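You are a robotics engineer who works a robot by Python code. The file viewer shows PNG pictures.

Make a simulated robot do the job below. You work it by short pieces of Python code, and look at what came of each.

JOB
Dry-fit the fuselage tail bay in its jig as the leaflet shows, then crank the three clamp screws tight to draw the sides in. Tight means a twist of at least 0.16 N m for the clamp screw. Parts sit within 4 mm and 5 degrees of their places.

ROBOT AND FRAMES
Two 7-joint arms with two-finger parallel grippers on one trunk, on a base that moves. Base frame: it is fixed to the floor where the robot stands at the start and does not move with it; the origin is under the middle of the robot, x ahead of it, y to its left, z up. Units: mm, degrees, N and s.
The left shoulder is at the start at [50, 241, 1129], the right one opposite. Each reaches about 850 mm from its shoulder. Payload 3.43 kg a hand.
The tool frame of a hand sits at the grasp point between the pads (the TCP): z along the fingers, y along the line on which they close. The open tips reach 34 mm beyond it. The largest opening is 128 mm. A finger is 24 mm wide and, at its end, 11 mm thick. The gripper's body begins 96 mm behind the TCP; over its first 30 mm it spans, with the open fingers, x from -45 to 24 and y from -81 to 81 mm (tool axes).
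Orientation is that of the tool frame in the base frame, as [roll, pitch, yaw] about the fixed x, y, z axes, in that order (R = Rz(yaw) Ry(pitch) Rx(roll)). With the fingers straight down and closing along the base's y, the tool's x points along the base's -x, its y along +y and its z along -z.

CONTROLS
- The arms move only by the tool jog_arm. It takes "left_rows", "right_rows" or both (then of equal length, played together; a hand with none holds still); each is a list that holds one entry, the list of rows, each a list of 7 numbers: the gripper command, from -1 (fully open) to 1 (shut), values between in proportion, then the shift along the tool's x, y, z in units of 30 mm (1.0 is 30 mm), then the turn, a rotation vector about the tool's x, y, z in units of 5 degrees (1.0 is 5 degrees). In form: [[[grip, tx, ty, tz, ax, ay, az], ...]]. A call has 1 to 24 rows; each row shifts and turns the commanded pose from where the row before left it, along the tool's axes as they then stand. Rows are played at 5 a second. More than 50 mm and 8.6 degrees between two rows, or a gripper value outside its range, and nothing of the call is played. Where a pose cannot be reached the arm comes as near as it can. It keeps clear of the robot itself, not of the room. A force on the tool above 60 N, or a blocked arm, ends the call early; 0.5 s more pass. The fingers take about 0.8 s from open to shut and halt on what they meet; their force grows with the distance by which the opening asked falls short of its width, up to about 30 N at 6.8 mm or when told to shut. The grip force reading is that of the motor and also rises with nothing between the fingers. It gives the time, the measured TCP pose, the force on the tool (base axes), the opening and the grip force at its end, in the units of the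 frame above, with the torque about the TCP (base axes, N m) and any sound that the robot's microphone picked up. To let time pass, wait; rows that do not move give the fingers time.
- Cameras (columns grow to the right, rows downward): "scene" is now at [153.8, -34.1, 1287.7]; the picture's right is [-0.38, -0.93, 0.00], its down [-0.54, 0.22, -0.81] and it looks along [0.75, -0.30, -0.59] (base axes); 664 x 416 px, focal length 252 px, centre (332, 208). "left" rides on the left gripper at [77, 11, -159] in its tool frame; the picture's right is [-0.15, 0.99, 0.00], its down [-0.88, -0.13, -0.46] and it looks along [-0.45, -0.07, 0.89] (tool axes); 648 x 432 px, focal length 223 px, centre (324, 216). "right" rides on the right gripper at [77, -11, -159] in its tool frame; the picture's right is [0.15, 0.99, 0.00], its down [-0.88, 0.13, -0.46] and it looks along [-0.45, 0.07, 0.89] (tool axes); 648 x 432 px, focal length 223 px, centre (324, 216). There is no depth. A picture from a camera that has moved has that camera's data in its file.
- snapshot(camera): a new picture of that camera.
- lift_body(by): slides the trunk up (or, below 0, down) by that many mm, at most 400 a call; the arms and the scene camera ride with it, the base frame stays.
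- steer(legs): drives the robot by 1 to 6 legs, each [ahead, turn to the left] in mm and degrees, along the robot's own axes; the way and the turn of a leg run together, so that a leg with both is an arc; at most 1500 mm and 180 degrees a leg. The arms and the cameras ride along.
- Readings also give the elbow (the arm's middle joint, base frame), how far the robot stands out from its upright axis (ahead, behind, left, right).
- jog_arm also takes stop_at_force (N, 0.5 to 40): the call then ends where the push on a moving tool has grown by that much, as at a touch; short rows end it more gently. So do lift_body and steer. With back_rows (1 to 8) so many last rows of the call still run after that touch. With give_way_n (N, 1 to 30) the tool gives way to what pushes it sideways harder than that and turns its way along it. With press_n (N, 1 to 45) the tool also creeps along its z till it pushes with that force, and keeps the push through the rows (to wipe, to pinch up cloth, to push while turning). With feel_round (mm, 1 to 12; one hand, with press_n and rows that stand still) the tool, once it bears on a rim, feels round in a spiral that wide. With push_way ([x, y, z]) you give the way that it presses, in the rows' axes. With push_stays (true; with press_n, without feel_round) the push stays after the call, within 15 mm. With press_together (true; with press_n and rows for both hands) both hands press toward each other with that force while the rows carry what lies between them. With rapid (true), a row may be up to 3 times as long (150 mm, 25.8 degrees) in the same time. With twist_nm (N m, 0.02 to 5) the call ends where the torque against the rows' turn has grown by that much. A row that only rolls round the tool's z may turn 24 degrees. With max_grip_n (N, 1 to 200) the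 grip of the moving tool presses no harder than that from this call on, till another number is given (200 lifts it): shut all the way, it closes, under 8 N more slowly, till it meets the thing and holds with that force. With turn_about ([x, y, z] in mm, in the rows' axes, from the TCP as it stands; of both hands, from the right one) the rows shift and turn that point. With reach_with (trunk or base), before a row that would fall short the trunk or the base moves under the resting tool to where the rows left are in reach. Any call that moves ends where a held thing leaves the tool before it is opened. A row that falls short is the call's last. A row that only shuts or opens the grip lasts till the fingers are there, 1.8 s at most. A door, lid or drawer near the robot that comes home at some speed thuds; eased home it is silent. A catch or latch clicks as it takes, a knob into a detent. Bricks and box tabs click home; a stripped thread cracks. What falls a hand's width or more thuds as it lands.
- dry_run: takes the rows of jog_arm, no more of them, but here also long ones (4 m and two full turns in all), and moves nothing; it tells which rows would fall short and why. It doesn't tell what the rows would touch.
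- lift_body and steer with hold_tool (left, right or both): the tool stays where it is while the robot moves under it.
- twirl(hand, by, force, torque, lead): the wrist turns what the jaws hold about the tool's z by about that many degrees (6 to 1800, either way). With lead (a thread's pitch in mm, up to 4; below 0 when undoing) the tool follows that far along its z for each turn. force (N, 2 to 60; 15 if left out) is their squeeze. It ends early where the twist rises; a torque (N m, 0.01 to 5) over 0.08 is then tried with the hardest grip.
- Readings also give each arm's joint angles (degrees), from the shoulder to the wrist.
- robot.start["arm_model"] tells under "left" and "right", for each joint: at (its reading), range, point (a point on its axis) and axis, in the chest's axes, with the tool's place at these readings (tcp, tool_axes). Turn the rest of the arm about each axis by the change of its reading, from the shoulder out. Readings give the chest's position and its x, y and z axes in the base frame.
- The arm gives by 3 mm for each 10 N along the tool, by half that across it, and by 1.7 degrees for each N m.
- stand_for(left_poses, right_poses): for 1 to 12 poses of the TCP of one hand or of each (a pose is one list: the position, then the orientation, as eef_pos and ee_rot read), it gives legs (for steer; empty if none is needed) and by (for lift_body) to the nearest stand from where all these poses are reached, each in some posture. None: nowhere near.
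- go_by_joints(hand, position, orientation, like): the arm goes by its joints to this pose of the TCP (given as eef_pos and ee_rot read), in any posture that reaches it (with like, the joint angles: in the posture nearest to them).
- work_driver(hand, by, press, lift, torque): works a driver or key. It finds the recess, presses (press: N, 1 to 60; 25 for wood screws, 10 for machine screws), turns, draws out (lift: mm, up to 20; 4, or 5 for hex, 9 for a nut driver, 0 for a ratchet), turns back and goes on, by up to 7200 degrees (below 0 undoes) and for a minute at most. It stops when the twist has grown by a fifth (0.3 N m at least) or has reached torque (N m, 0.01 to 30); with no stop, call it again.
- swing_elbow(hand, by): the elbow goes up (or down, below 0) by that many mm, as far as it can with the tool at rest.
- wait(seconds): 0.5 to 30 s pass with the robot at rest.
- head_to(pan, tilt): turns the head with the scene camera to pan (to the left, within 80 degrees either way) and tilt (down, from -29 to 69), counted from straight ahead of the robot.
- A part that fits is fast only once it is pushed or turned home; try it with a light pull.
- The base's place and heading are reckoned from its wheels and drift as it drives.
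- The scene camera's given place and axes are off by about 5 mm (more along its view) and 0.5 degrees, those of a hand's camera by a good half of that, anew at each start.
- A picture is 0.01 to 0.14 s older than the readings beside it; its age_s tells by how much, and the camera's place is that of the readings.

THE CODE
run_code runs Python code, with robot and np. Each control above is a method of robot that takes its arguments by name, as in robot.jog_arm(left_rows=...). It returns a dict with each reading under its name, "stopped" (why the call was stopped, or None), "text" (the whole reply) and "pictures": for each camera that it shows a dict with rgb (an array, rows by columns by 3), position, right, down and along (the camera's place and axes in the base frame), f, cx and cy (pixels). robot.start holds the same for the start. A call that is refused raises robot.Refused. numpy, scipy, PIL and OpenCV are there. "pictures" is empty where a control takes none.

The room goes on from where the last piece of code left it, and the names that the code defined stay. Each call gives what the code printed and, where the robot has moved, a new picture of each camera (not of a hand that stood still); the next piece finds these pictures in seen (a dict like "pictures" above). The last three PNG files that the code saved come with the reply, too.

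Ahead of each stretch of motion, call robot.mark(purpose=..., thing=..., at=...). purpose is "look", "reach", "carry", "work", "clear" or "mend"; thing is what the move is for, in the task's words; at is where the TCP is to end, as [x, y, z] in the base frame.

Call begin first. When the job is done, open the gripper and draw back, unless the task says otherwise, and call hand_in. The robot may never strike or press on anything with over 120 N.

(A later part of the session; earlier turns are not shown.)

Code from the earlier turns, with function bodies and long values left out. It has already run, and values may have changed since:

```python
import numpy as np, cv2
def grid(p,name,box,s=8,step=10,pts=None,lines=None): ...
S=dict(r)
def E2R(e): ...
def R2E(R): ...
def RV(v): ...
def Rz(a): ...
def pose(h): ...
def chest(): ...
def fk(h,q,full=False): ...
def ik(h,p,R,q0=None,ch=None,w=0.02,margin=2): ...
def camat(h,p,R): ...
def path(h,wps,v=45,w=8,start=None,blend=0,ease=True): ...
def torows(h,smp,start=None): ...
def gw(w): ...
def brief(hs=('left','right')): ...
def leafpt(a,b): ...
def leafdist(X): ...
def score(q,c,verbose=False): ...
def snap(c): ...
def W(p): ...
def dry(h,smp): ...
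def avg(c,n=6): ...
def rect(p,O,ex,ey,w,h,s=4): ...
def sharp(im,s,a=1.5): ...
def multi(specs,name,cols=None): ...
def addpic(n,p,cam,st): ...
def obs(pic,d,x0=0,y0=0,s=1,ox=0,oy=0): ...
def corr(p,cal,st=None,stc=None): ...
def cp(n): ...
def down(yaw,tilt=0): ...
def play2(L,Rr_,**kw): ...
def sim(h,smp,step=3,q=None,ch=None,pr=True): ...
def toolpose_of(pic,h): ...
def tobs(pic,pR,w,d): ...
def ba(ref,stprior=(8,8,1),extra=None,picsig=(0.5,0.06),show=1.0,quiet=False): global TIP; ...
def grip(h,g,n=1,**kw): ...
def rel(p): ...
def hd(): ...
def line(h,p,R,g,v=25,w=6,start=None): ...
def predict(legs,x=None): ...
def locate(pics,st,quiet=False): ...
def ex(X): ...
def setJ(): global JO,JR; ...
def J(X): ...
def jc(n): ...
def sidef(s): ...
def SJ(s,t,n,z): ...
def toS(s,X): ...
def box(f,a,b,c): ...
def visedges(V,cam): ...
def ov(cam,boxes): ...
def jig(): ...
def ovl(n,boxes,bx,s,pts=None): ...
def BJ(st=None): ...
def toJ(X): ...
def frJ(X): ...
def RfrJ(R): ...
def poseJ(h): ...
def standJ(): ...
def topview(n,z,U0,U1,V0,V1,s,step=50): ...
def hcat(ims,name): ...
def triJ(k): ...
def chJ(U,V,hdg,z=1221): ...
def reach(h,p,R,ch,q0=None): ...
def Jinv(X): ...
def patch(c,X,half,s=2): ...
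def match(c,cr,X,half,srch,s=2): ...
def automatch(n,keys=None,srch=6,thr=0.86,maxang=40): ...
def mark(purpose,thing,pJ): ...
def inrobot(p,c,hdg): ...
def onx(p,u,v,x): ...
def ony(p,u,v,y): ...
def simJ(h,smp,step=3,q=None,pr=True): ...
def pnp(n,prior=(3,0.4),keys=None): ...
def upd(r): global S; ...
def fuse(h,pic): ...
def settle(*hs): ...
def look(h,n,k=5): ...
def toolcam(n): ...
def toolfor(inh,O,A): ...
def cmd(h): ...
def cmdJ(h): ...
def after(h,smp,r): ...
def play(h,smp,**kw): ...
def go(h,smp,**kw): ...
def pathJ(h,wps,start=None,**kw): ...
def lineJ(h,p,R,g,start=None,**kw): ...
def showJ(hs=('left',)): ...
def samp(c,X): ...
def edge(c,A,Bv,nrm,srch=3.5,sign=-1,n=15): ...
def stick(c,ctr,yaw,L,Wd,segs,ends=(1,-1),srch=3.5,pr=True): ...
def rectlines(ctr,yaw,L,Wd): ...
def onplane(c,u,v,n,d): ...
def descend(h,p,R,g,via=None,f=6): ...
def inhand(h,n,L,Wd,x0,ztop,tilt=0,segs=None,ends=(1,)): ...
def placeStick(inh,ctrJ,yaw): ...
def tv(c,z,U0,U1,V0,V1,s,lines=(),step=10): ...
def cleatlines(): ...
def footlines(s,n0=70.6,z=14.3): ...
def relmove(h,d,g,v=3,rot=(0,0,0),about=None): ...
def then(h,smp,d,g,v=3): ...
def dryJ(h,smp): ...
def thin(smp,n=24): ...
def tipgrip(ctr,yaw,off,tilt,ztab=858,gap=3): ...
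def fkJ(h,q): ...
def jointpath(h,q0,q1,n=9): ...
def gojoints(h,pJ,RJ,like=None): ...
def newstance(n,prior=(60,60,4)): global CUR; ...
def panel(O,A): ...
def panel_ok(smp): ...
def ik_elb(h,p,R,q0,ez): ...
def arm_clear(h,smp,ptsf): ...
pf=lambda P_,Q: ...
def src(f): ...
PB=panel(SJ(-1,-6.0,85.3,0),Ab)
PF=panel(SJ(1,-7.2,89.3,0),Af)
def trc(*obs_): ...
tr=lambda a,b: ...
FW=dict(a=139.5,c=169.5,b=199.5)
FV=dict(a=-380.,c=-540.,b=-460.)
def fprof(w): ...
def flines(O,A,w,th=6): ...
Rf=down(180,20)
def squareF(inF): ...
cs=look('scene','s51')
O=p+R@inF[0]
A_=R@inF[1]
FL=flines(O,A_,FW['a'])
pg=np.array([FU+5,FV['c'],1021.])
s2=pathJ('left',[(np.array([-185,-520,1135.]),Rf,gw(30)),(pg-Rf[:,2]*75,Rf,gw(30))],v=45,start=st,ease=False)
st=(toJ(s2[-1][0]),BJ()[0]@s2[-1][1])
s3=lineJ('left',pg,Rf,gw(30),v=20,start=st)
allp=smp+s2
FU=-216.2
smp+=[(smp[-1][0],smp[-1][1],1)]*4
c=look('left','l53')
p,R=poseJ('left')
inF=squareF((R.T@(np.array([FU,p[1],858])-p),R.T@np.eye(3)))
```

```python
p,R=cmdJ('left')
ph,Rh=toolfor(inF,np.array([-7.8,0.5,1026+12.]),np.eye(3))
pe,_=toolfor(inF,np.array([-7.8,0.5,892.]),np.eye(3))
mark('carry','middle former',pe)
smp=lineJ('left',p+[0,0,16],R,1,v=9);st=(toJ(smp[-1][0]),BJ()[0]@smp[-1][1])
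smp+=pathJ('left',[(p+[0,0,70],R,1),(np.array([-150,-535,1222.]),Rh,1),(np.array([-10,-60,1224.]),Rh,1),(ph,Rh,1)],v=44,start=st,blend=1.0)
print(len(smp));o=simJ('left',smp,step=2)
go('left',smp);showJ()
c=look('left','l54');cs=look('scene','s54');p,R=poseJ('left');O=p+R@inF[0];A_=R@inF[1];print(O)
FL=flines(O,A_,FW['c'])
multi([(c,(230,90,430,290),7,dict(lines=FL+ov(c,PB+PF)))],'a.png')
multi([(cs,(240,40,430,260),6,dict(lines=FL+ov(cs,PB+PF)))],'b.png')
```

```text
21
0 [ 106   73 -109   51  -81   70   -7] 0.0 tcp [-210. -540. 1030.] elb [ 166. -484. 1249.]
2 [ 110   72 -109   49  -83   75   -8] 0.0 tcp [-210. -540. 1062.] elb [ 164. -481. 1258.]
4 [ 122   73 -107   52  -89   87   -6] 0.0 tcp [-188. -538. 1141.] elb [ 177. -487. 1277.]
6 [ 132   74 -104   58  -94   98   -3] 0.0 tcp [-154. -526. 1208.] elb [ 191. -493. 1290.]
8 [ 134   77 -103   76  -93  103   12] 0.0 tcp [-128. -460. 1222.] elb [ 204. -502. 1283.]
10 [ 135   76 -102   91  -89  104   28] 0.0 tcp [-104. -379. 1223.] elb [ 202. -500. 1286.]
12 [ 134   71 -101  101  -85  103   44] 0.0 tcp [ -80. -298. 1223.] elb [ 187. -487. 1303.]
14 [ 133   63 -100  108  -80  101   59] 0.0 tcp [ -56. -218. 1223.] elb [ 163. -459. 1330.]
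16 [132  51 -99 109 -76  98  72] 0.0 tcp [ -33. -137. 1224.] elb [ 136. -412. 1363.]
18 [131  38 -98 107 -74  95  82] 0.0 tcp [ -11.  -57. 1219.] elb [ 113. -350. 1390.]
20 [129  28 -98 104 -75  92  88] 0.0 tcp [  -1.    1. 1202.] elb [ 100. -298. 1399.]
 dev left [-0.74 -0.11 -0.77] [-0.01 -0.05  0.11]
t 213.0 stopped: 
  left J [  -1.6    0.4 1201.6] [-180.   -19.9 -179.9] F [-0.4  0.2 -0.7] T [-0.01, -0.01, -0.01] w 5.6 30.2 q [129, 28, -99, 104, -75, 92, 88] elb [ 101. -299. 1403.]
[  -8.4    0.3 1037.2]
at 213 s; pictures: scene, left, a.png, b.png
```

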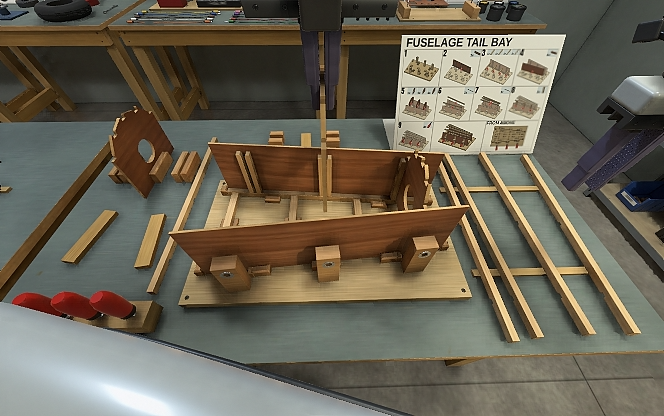

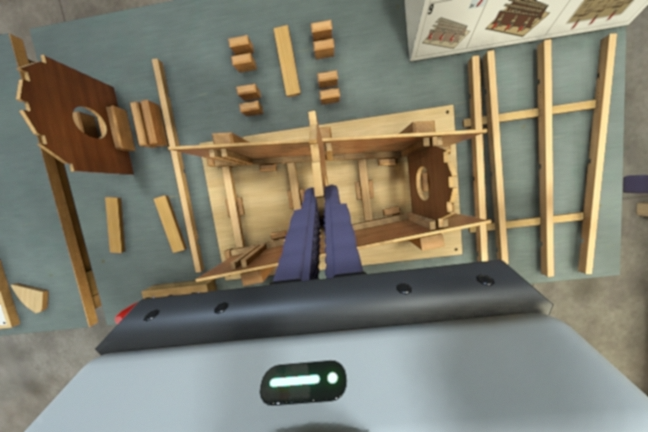

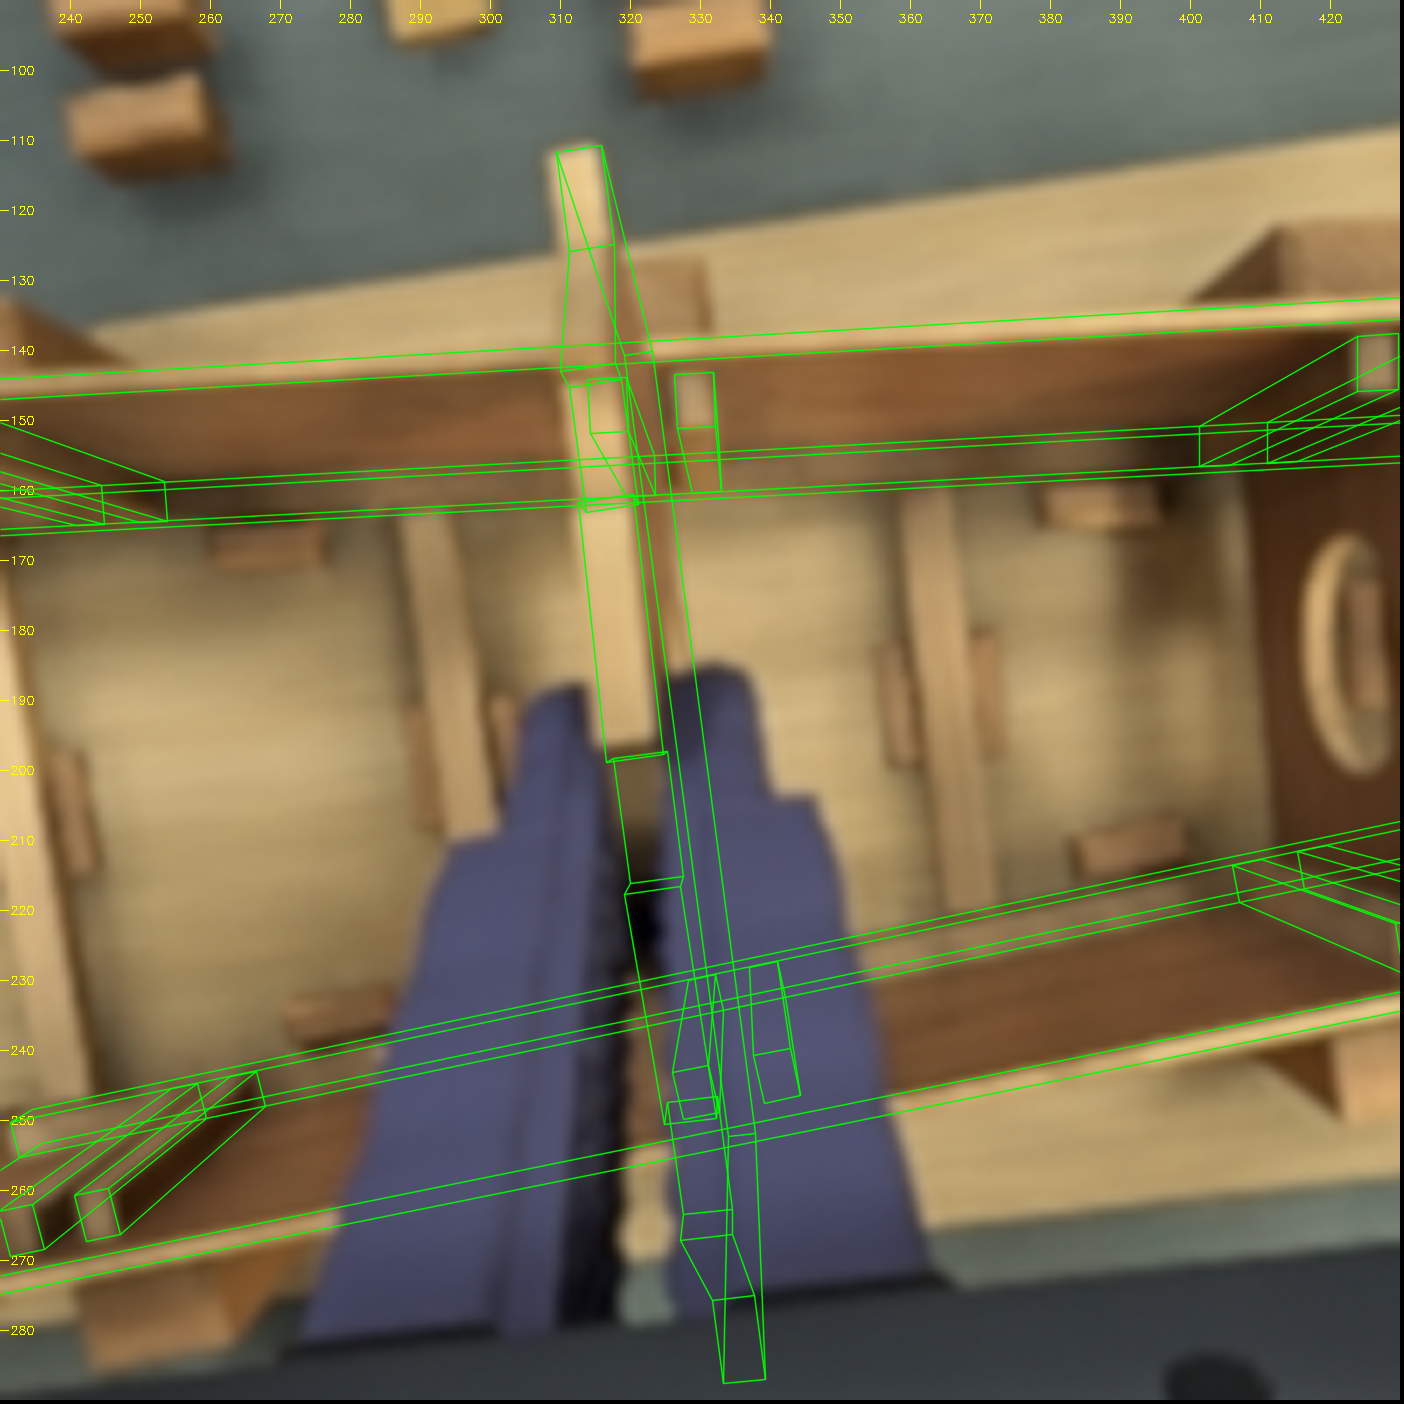

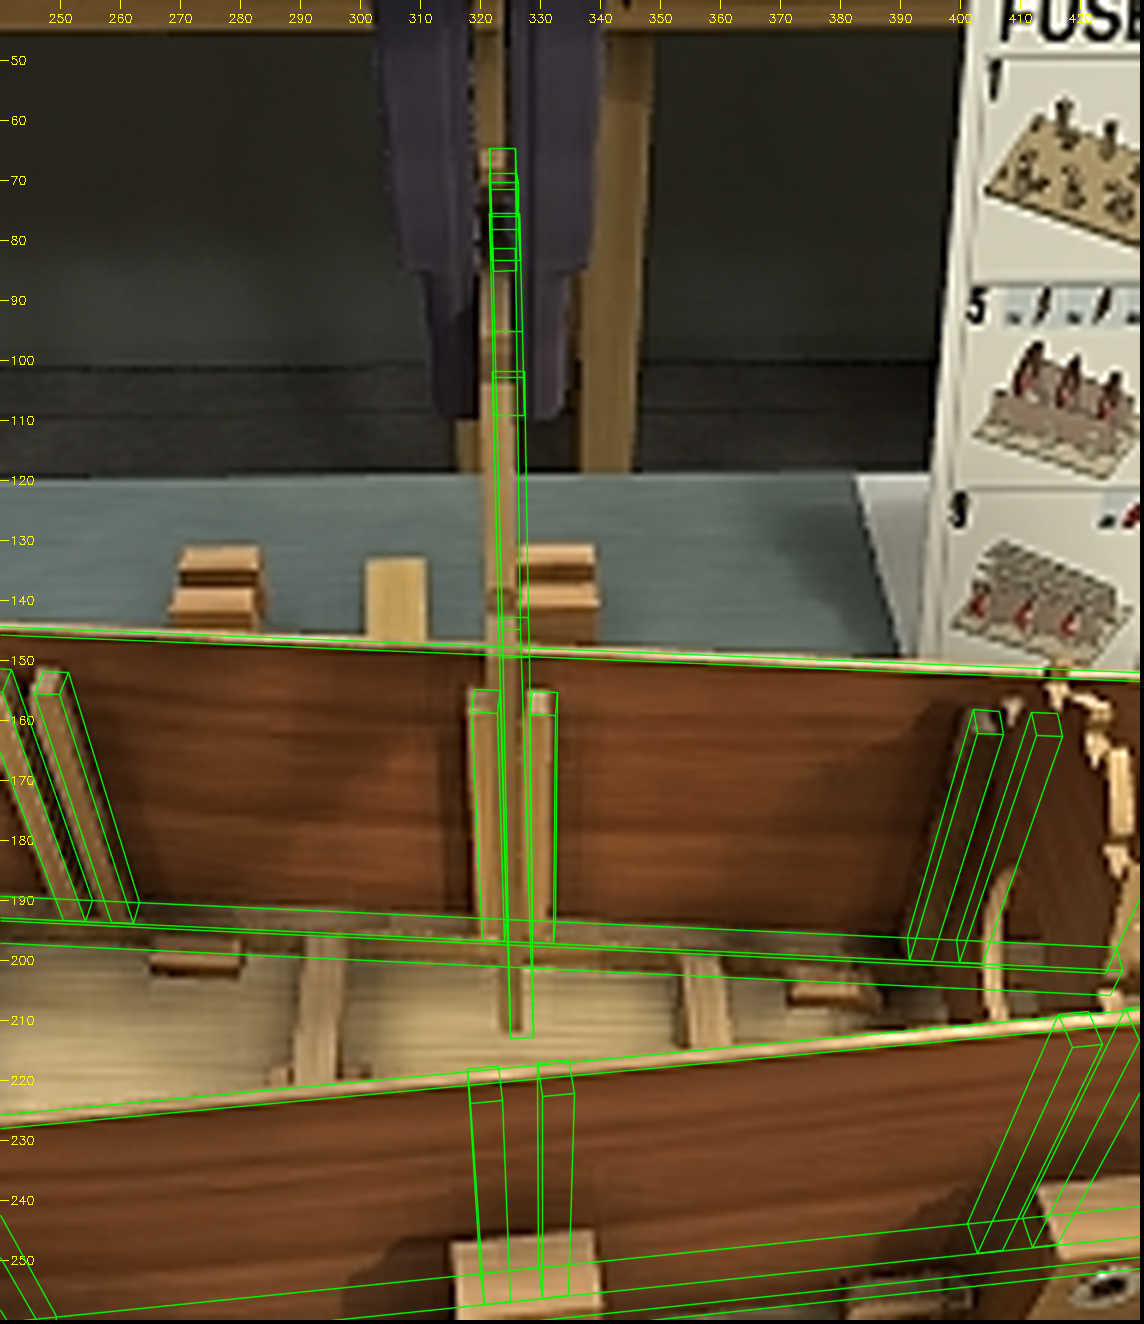

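```python
smp=relmove('left',[0.9,1.1,-5],1,v=5.5)
smp=then('left',smp,[0,0,-30],1,v=4.5)
smp=then('left',smp,[0,0,-100],1,v=10)
smp=then('left',smp,[0,0,-14],1,v=3.5)
print(len(smp))
go('left',smp,stop_at_force=6);showJ()
c=look('left','l55');cs=look('scene','s55');p,R=poseJ('left');O=p+R@inF[0];A_=R@inF[1];print(O)
FL=flines(O,A_,FW['c'])
multi([(c,(230,90,430,290),5)],'a.png')
multi([(cs,(260,100,400,260),6)],'b.png')
```

```text
22
 dev left [-0.14  0.66  4.42] [ 0.01  0.09 -0.09]
t 219.7 stopped: 
  left J [  -0.3    2.2 1057.5] [180.  -20.1 180. ] F [-0.5 -0.3  0. ] T [-0.01, 0.01, -0.04] w 5.6 30.1 q [117, 28, -110, 115, -91, 78, 100] elb [  68. -294. 1349.]
[ -7.5   2.2 893.2]
at 220 s; pictures: scene, left, a.png, b.png
```

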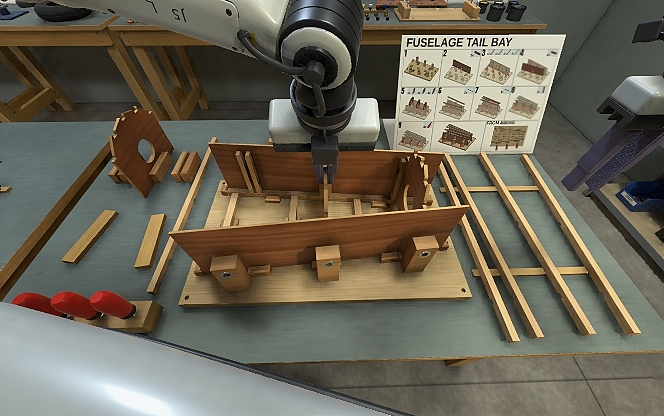

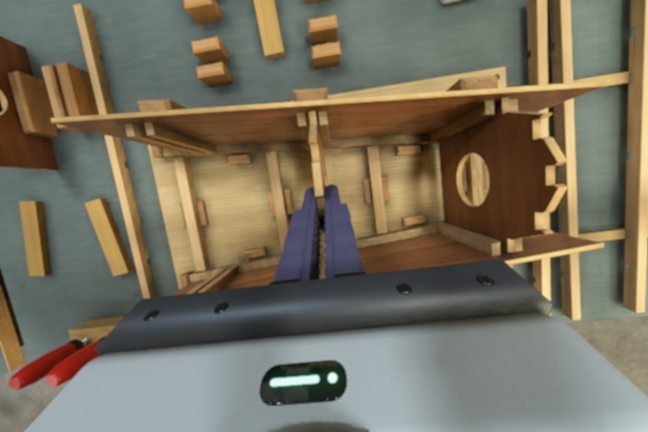

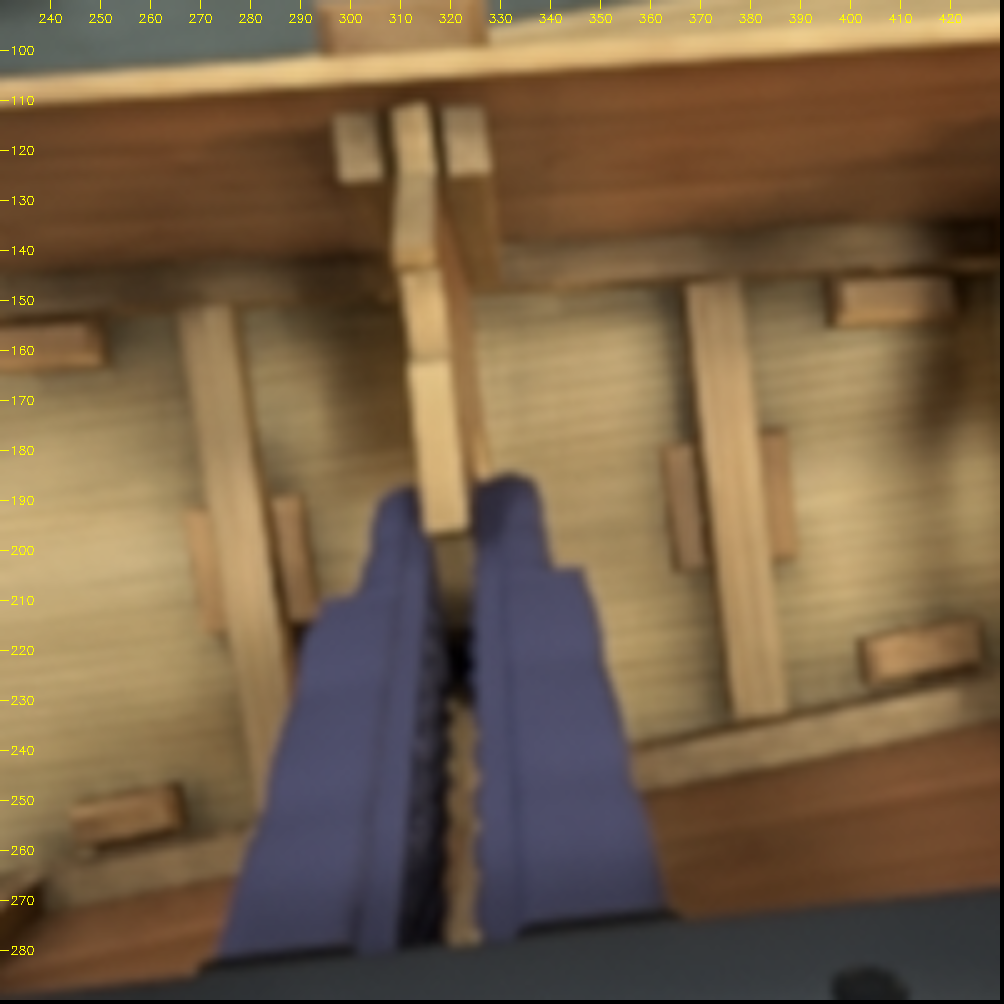

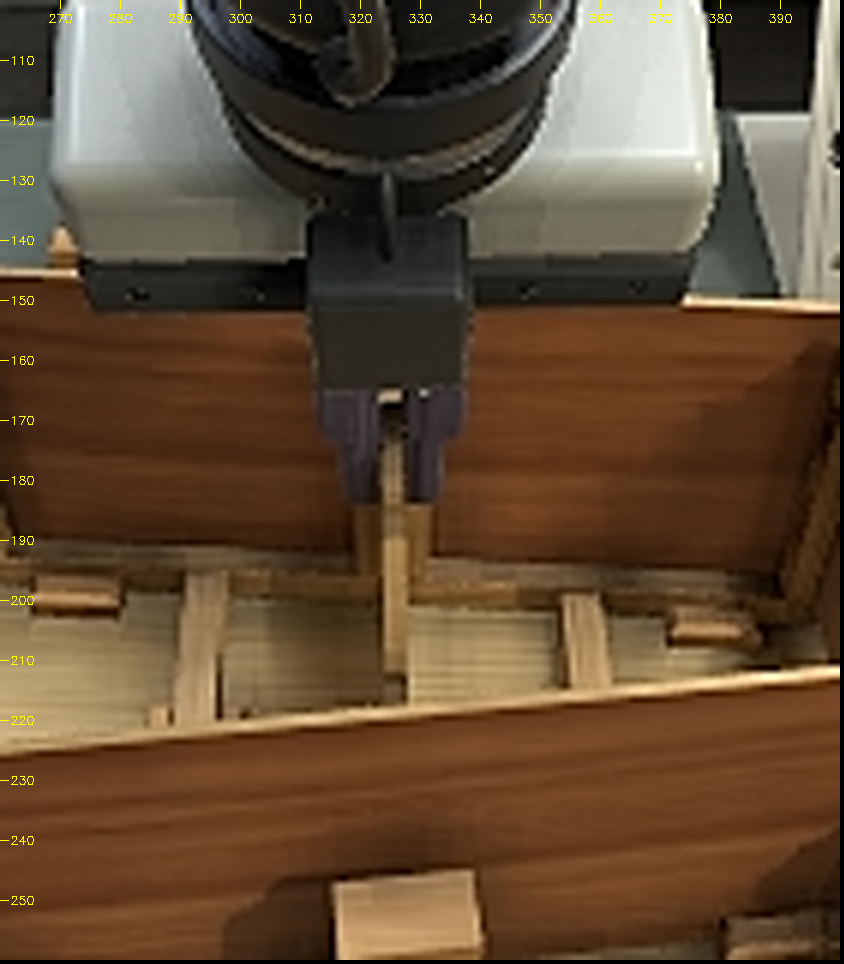

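```python
p,R=cmdJ('left')
mark('clear','middle former',p+[15,0,70])
grip('left',gw(26))
pg=np.array([FU+5,FV['b'],1021.])
smp=lineJ('left',p-Rf[:,2]*30,Rf,gw(26),v=16);st=(toJ(smp[-1][0]),BJ()[0]@smp[-1][1])
smp+=pathJ('left',[(p+[18,0,80],Rf,gw(30)),(np.array([-60,-170,1145.]),Rf,gw(30)),(np.array([-175,-440,1130.]),Rf,gw(30)),(pg-Rf[:,2]*75,Rf,gw(30))],v=45,start=st,ease=False,blend=1)
st=(toJ(smp[-1][0]),BJ()[0]@smp[-1][1])
smp+=lineJ('left',pg+[0,0,1.],Rf,gw(30),v=17,start=st)
print(len(smp));o=simJ('left',smp,step=3)
mark('reach','big former',pg)
if go('left',smp):
    showJ();c=look('left','l56')
    multi([(c,(200,0,460,300),4,dict(lines=flines(np.array([FU,FV['b'],858]),np.eye(3),FW['b'])))],'a.png')
```

```text
20
0 [ 119   29 -109  116  -89   79  100] 0.0 tcp [   5.    2. 1069.] elb [  73. -292. 1355.]
3 [ 125   36 -104  116  -81   86   93] 0.0 tcp [   2.  -33. 1136.] elb [  96. -332. 1374.]
6 [ 127   57 -107  116  -85   88   72] 0.0 tcp [ -52. -153. 1143.] elb [ 137. -432. 1333.]
9 [ 128   72 -110  106  -90   89   48] 0.0 tcp [-105. -276. 1139.] elb [ 180. -485. 1290.]
12 [ 127   77 -111   86  -91   87   23] 0.0 tcp [-158. -399. 1132.] elb [ 195. -498. 1273.]
15 [ 119   76 -114   72  -89   77   11] 0.0 tcp [-191. -460. 1078.] elb [ 187. -495. 1264.]
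18 [ 113   74 -116   68  -86   70   10] 0.0 tcp [-206. -460. 1036.] elb [ 174. -487. 1259.]
19 [ 111   73 -116   67  -85   67    9] 0.0 tcp [-211. -460. 1022.] elb [ 169. -484. 1256.]
 dev left [ 1.45 -0.08 -0.54] [ 0.02 -0.12 -0.13]
t 224.8 stopped: 
  left J [-209.7 -460.1 1021.5] [180.  -19.9 179.9] F [-0.2 -0.6 -1. ] T [0.02, 0.0, 0.02] w 29.7 0.0 q [111, 73, -115, 67, -85, 68, 9] elb [ 172. -486. 1253.]
at 225 s; pictures: scene, left, a.png
```

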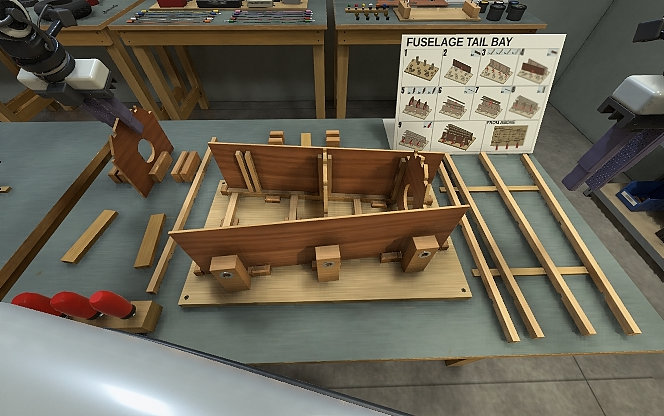

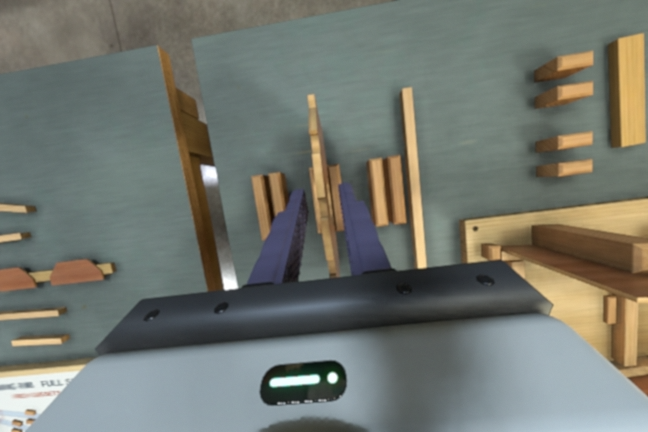

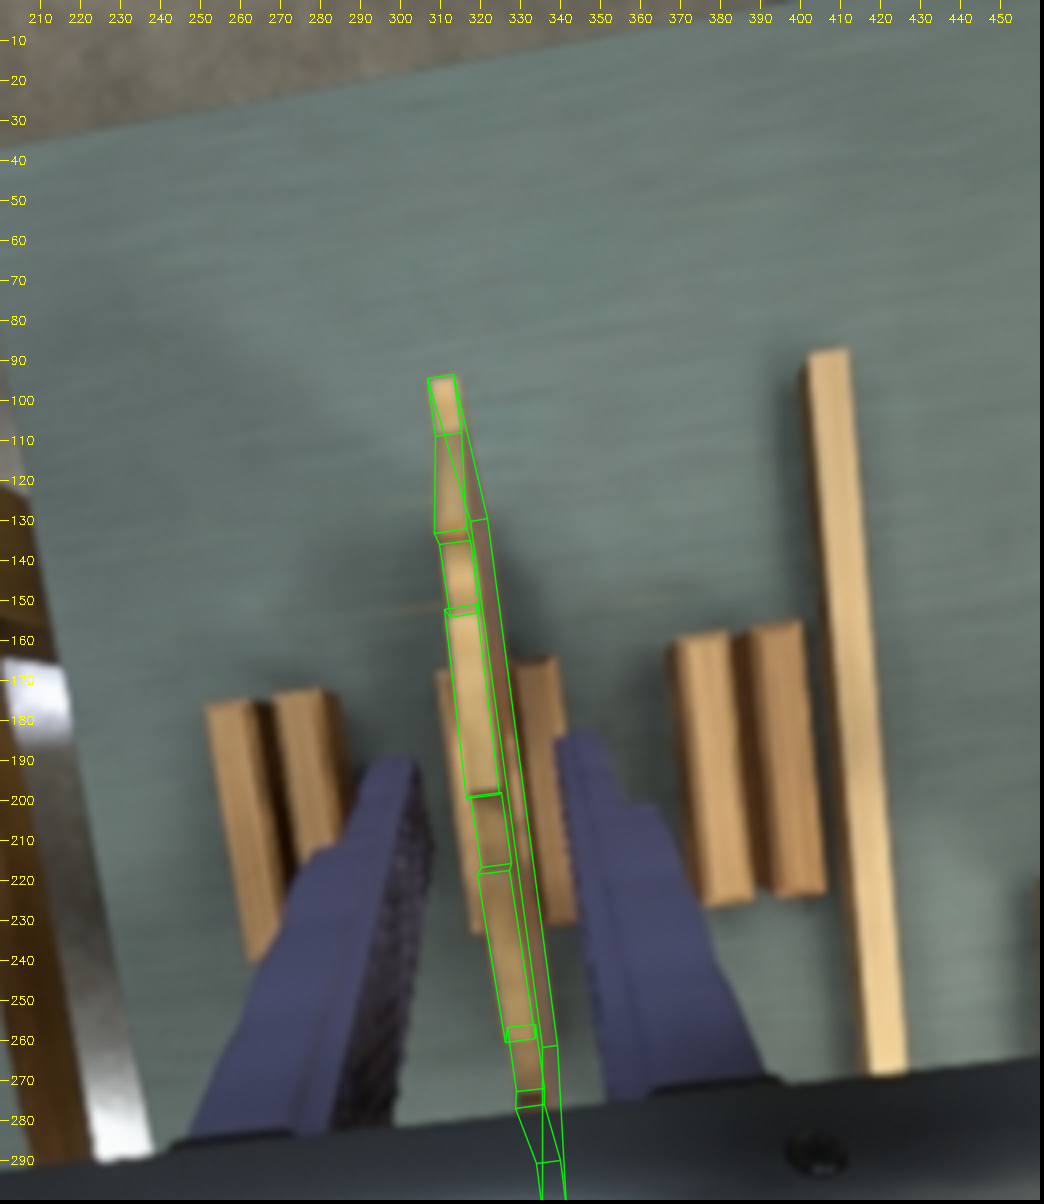

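```python
grip('left',1);showJ()
c=look('left','l57');p,R=poseJ('left')
inF=squareF((R.T@(np.array([FU+0.3,p[1],858])-p),R.T@np.eye(3)));print(inF[0])
assert 4.5<S['left_width']<7
p,R=cmdJ('left')
ph,Rh=toolfor(inF,np.array([-7.8,-169.,1026+12.]),np.eye(3))
pe,_=toolfor(inF,np.array([-7.8,-169.,892.]),np.eye(3))
mark('carry','big former',pe)
smp=lineJ('left',p+[0,0,16],R,1,v=9);st=(toJ(smp[-1][0]),BJ()[0]@smp[-1][1])
smp+=pathJ('left',[(p+[0,0,70],R,1),(np.array([-90,-330,1222.]),Rh,1),(np.array([-8,-195,1220.]),Rh,1),(ph,Rh,1)],v=42,start=st,blend=0.8)
print(len(smp));o=simJ('left',smp,step=2)
go('left',smp);showJ()
c=look('left','l58');cs=look('scene','s58');p,R=poseJ('left');O=p+R@inF[0];A_=R@inF[1];print(O)
FL=flines(O,A_,FW['b'])
multi([(c,(230,80,430,290),7,dict(lines=FL+ov(c,PB+PF)))],'a.png')
multi([(cs,(140,40,330,260),6,dict(lines=FL+ov(cs,PB+PF)))],'b.png')
```

```text
t 225.6 stopped: 
  left J [-209.1 -460.6 1021.5] [179.9 -20.  179.9] F [ 0.3  0.1 -0.1] T [0.01, 0.0, 0.02] w 6.0 30.4 q [111, 73, -115, 67, -86, 68, 9] elb [ 168. -487. 1257.]
[-50.    0.  156.2]
15
0 [ 112   73 -115   67  -86   69    9] 0.0 tcp [-211. -460. 1030.] elb [ 169. -486. 1257.]
2 [ 115   72 -114   67  -86   73    9] 0.0 tcp [-211. -460. 1059.] elb [ 169. -484. 1264.]
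4 [ 123   74 -112   75  -90   83   15] 0.0 tcp [-186. -434. 1118.] elb [ 182. -491. 1275.]
6 [ 130   76 -109   88  -90   92   25] 0.0 tcp [-144. -388. 1164.] elb [ 195. -499. 1279.]
8 [ 135   75 -106   97  -87  101   35] 0.0 tcp [-101. -342. 1209.] elb [ 197. -496. 1292.]
10 [ 137   72 -104  107  -82  103   49] 0.0 tcp [ -61. -281. 1221.] elb [ 191. -488. 1307.]
12 [ 138   65 -102  115  -77  102   64] 0.0 tcp [ -21. -215. 1220.] elb [ 176. -470. 1331.]
14 [ 136   60 -102  120  -76   98   74] 0.0 tcp [  -1. -169. 1202.] elb [ 160. -448. 1347.]
 dev left [-0.78 -1.41  1.51] [-0.15 -0.04  0.39]
t 229.1 stopped: 
  left J [  -2.3 -170.4 1203.3] [-179.8  -19.9 -179.7] F [ 0.1  0.2 -1.6] T [0.01, 0.01, 0.0] w 6.0 29.9 q [137, 60, -103, 119, -75, 98, 73] elb [ 165. -451. 1347.]
[  -8.5 -170.9 1039.5]
at 229 s; pictures: scene, left, a.png, b.png
```

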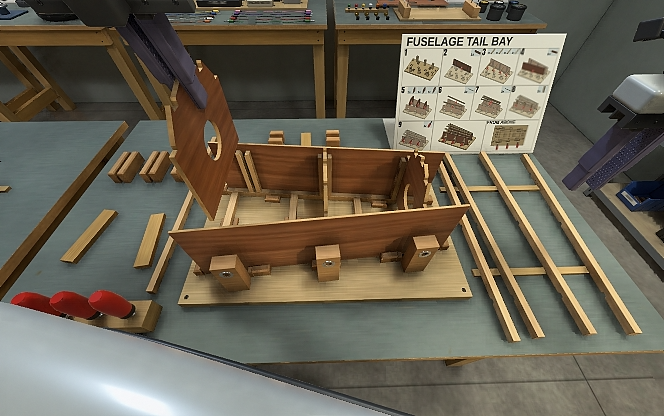

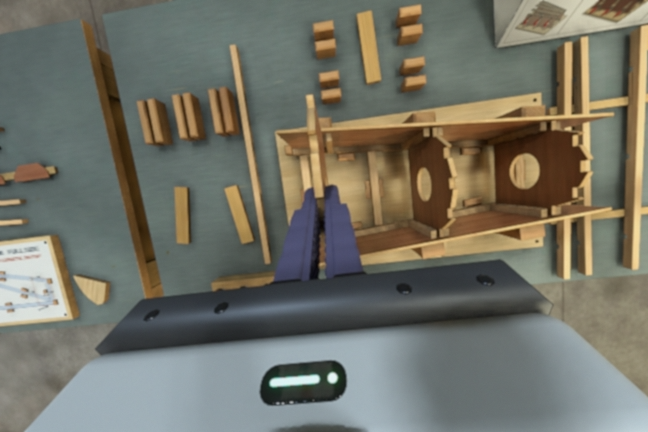

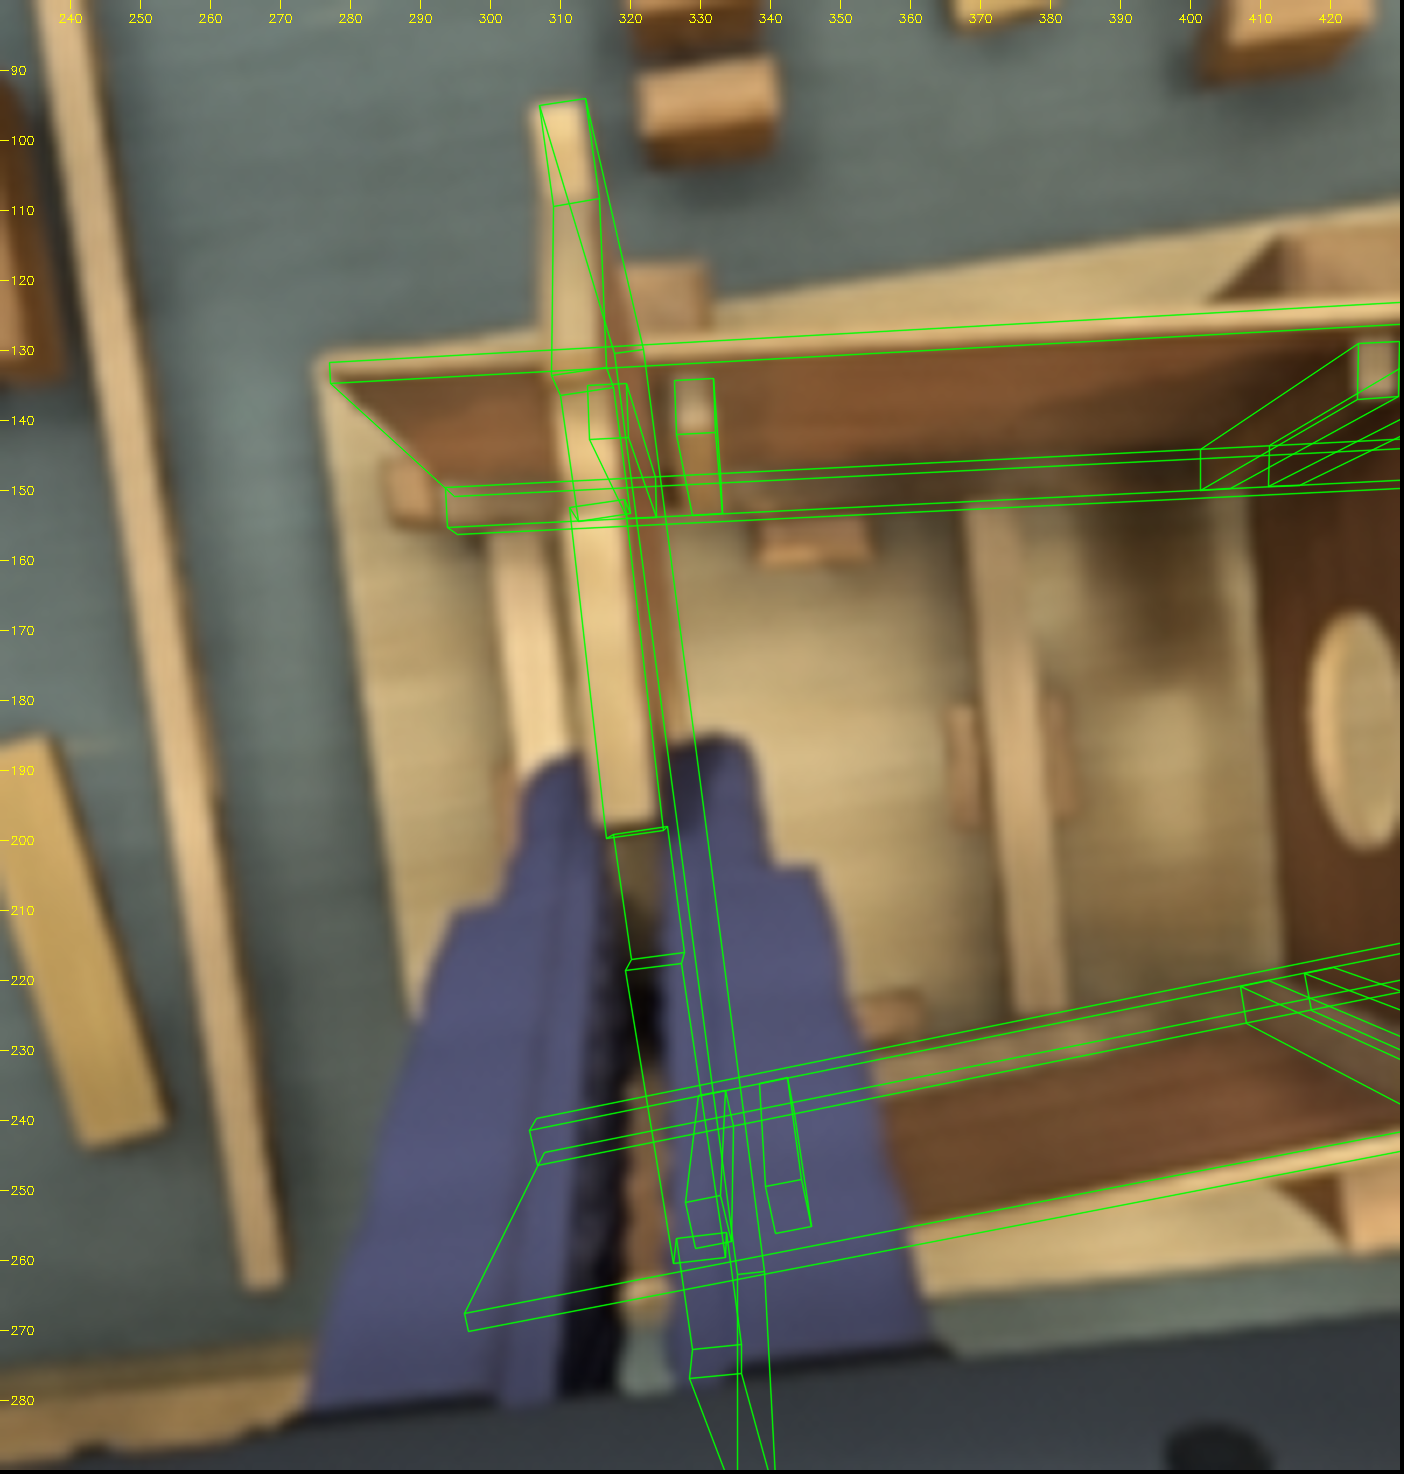

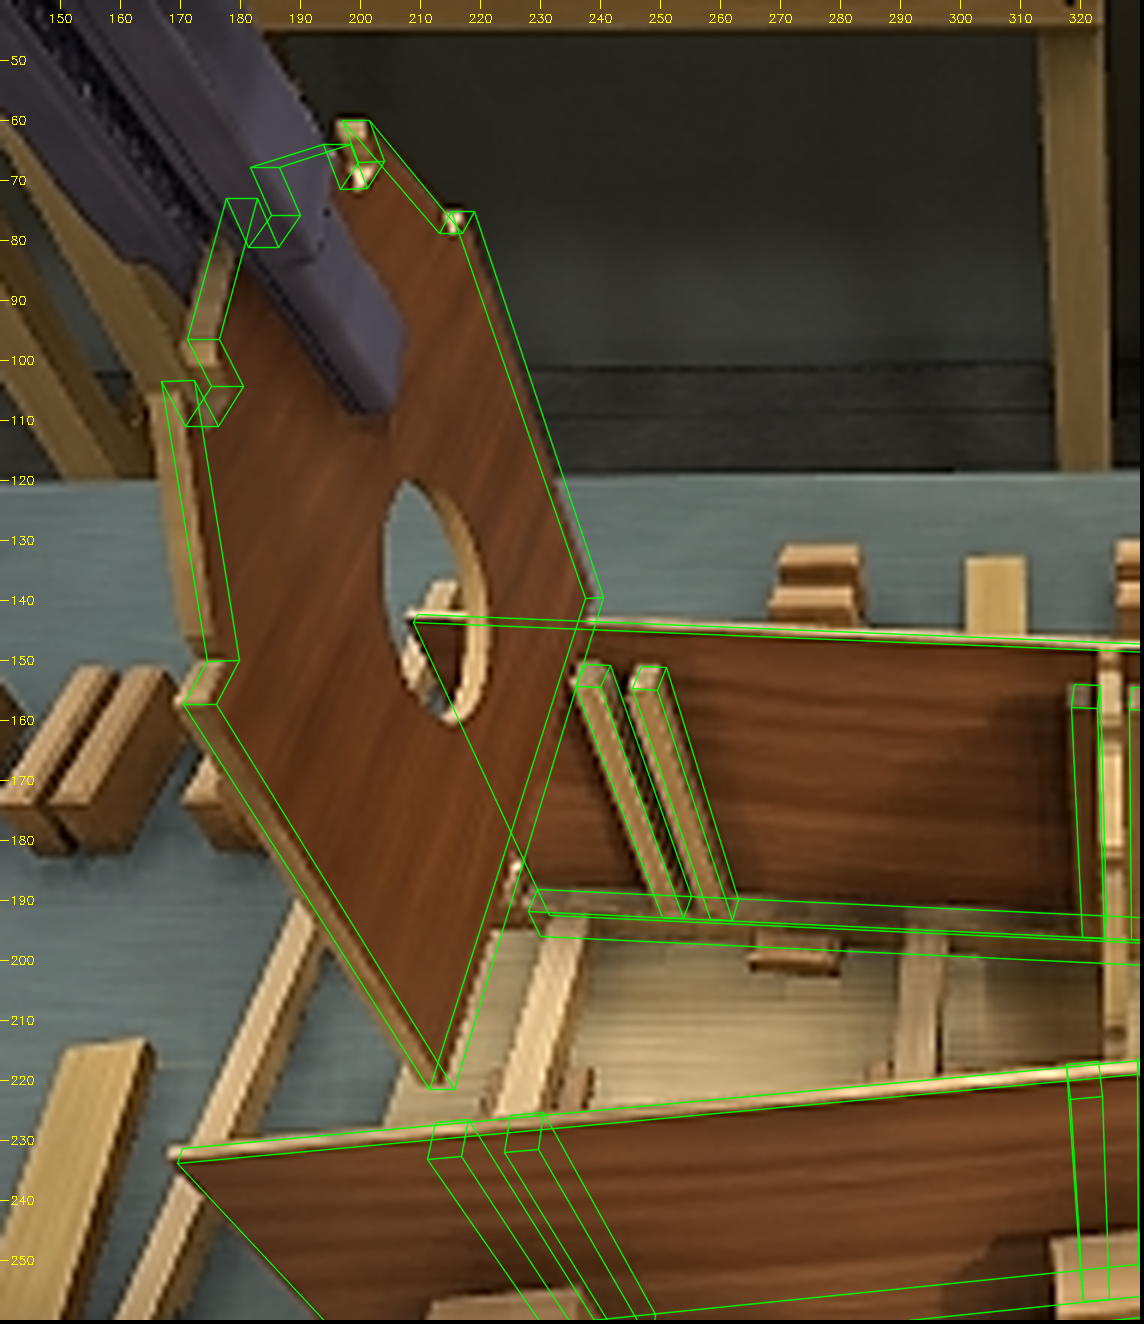

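```python
smp=relmove('left',[0.3,1.5,-6],1,v=6.5,rot=(0,0,-0.2))
smp=then('left',smp,[0,0,-30],1,v=4.5)
smp=then('left',smp,[0,0,-100],1,v=10)
smp=then('left',smp,[0,0,-15],1,v=3.8)
print(len(smp))
go('left',smp,stop_at_force=6);showJ()
c=look('left','l59');cs=look('scene','s59');p,R=poseJ('left');O=p+R@inF[0];A_=R@inF[1];print(O)
multi([(c,(230,60,630,290),4)],'a.png')
multi([(cs,(160,100,300,260),6)],'b.png')
```

```text
22
t 236.2 stopped: stopped in row 22 (left hand): the force on the tool changed
  left J [  -1.8 -168.1 1056.1] [180.  -19.9 179.9] F [ 1.1 -0.7  0. ] T [-0.09, 0.0, 0.0] w 6.0 30.6 q [122, 65, -114, 133, -96, 82, 82] elb [ 150. -465. 1297.]
[  -8.1 -167.9  892.3]
at 236 s; pictures: scene, left, a.png, b.png
```

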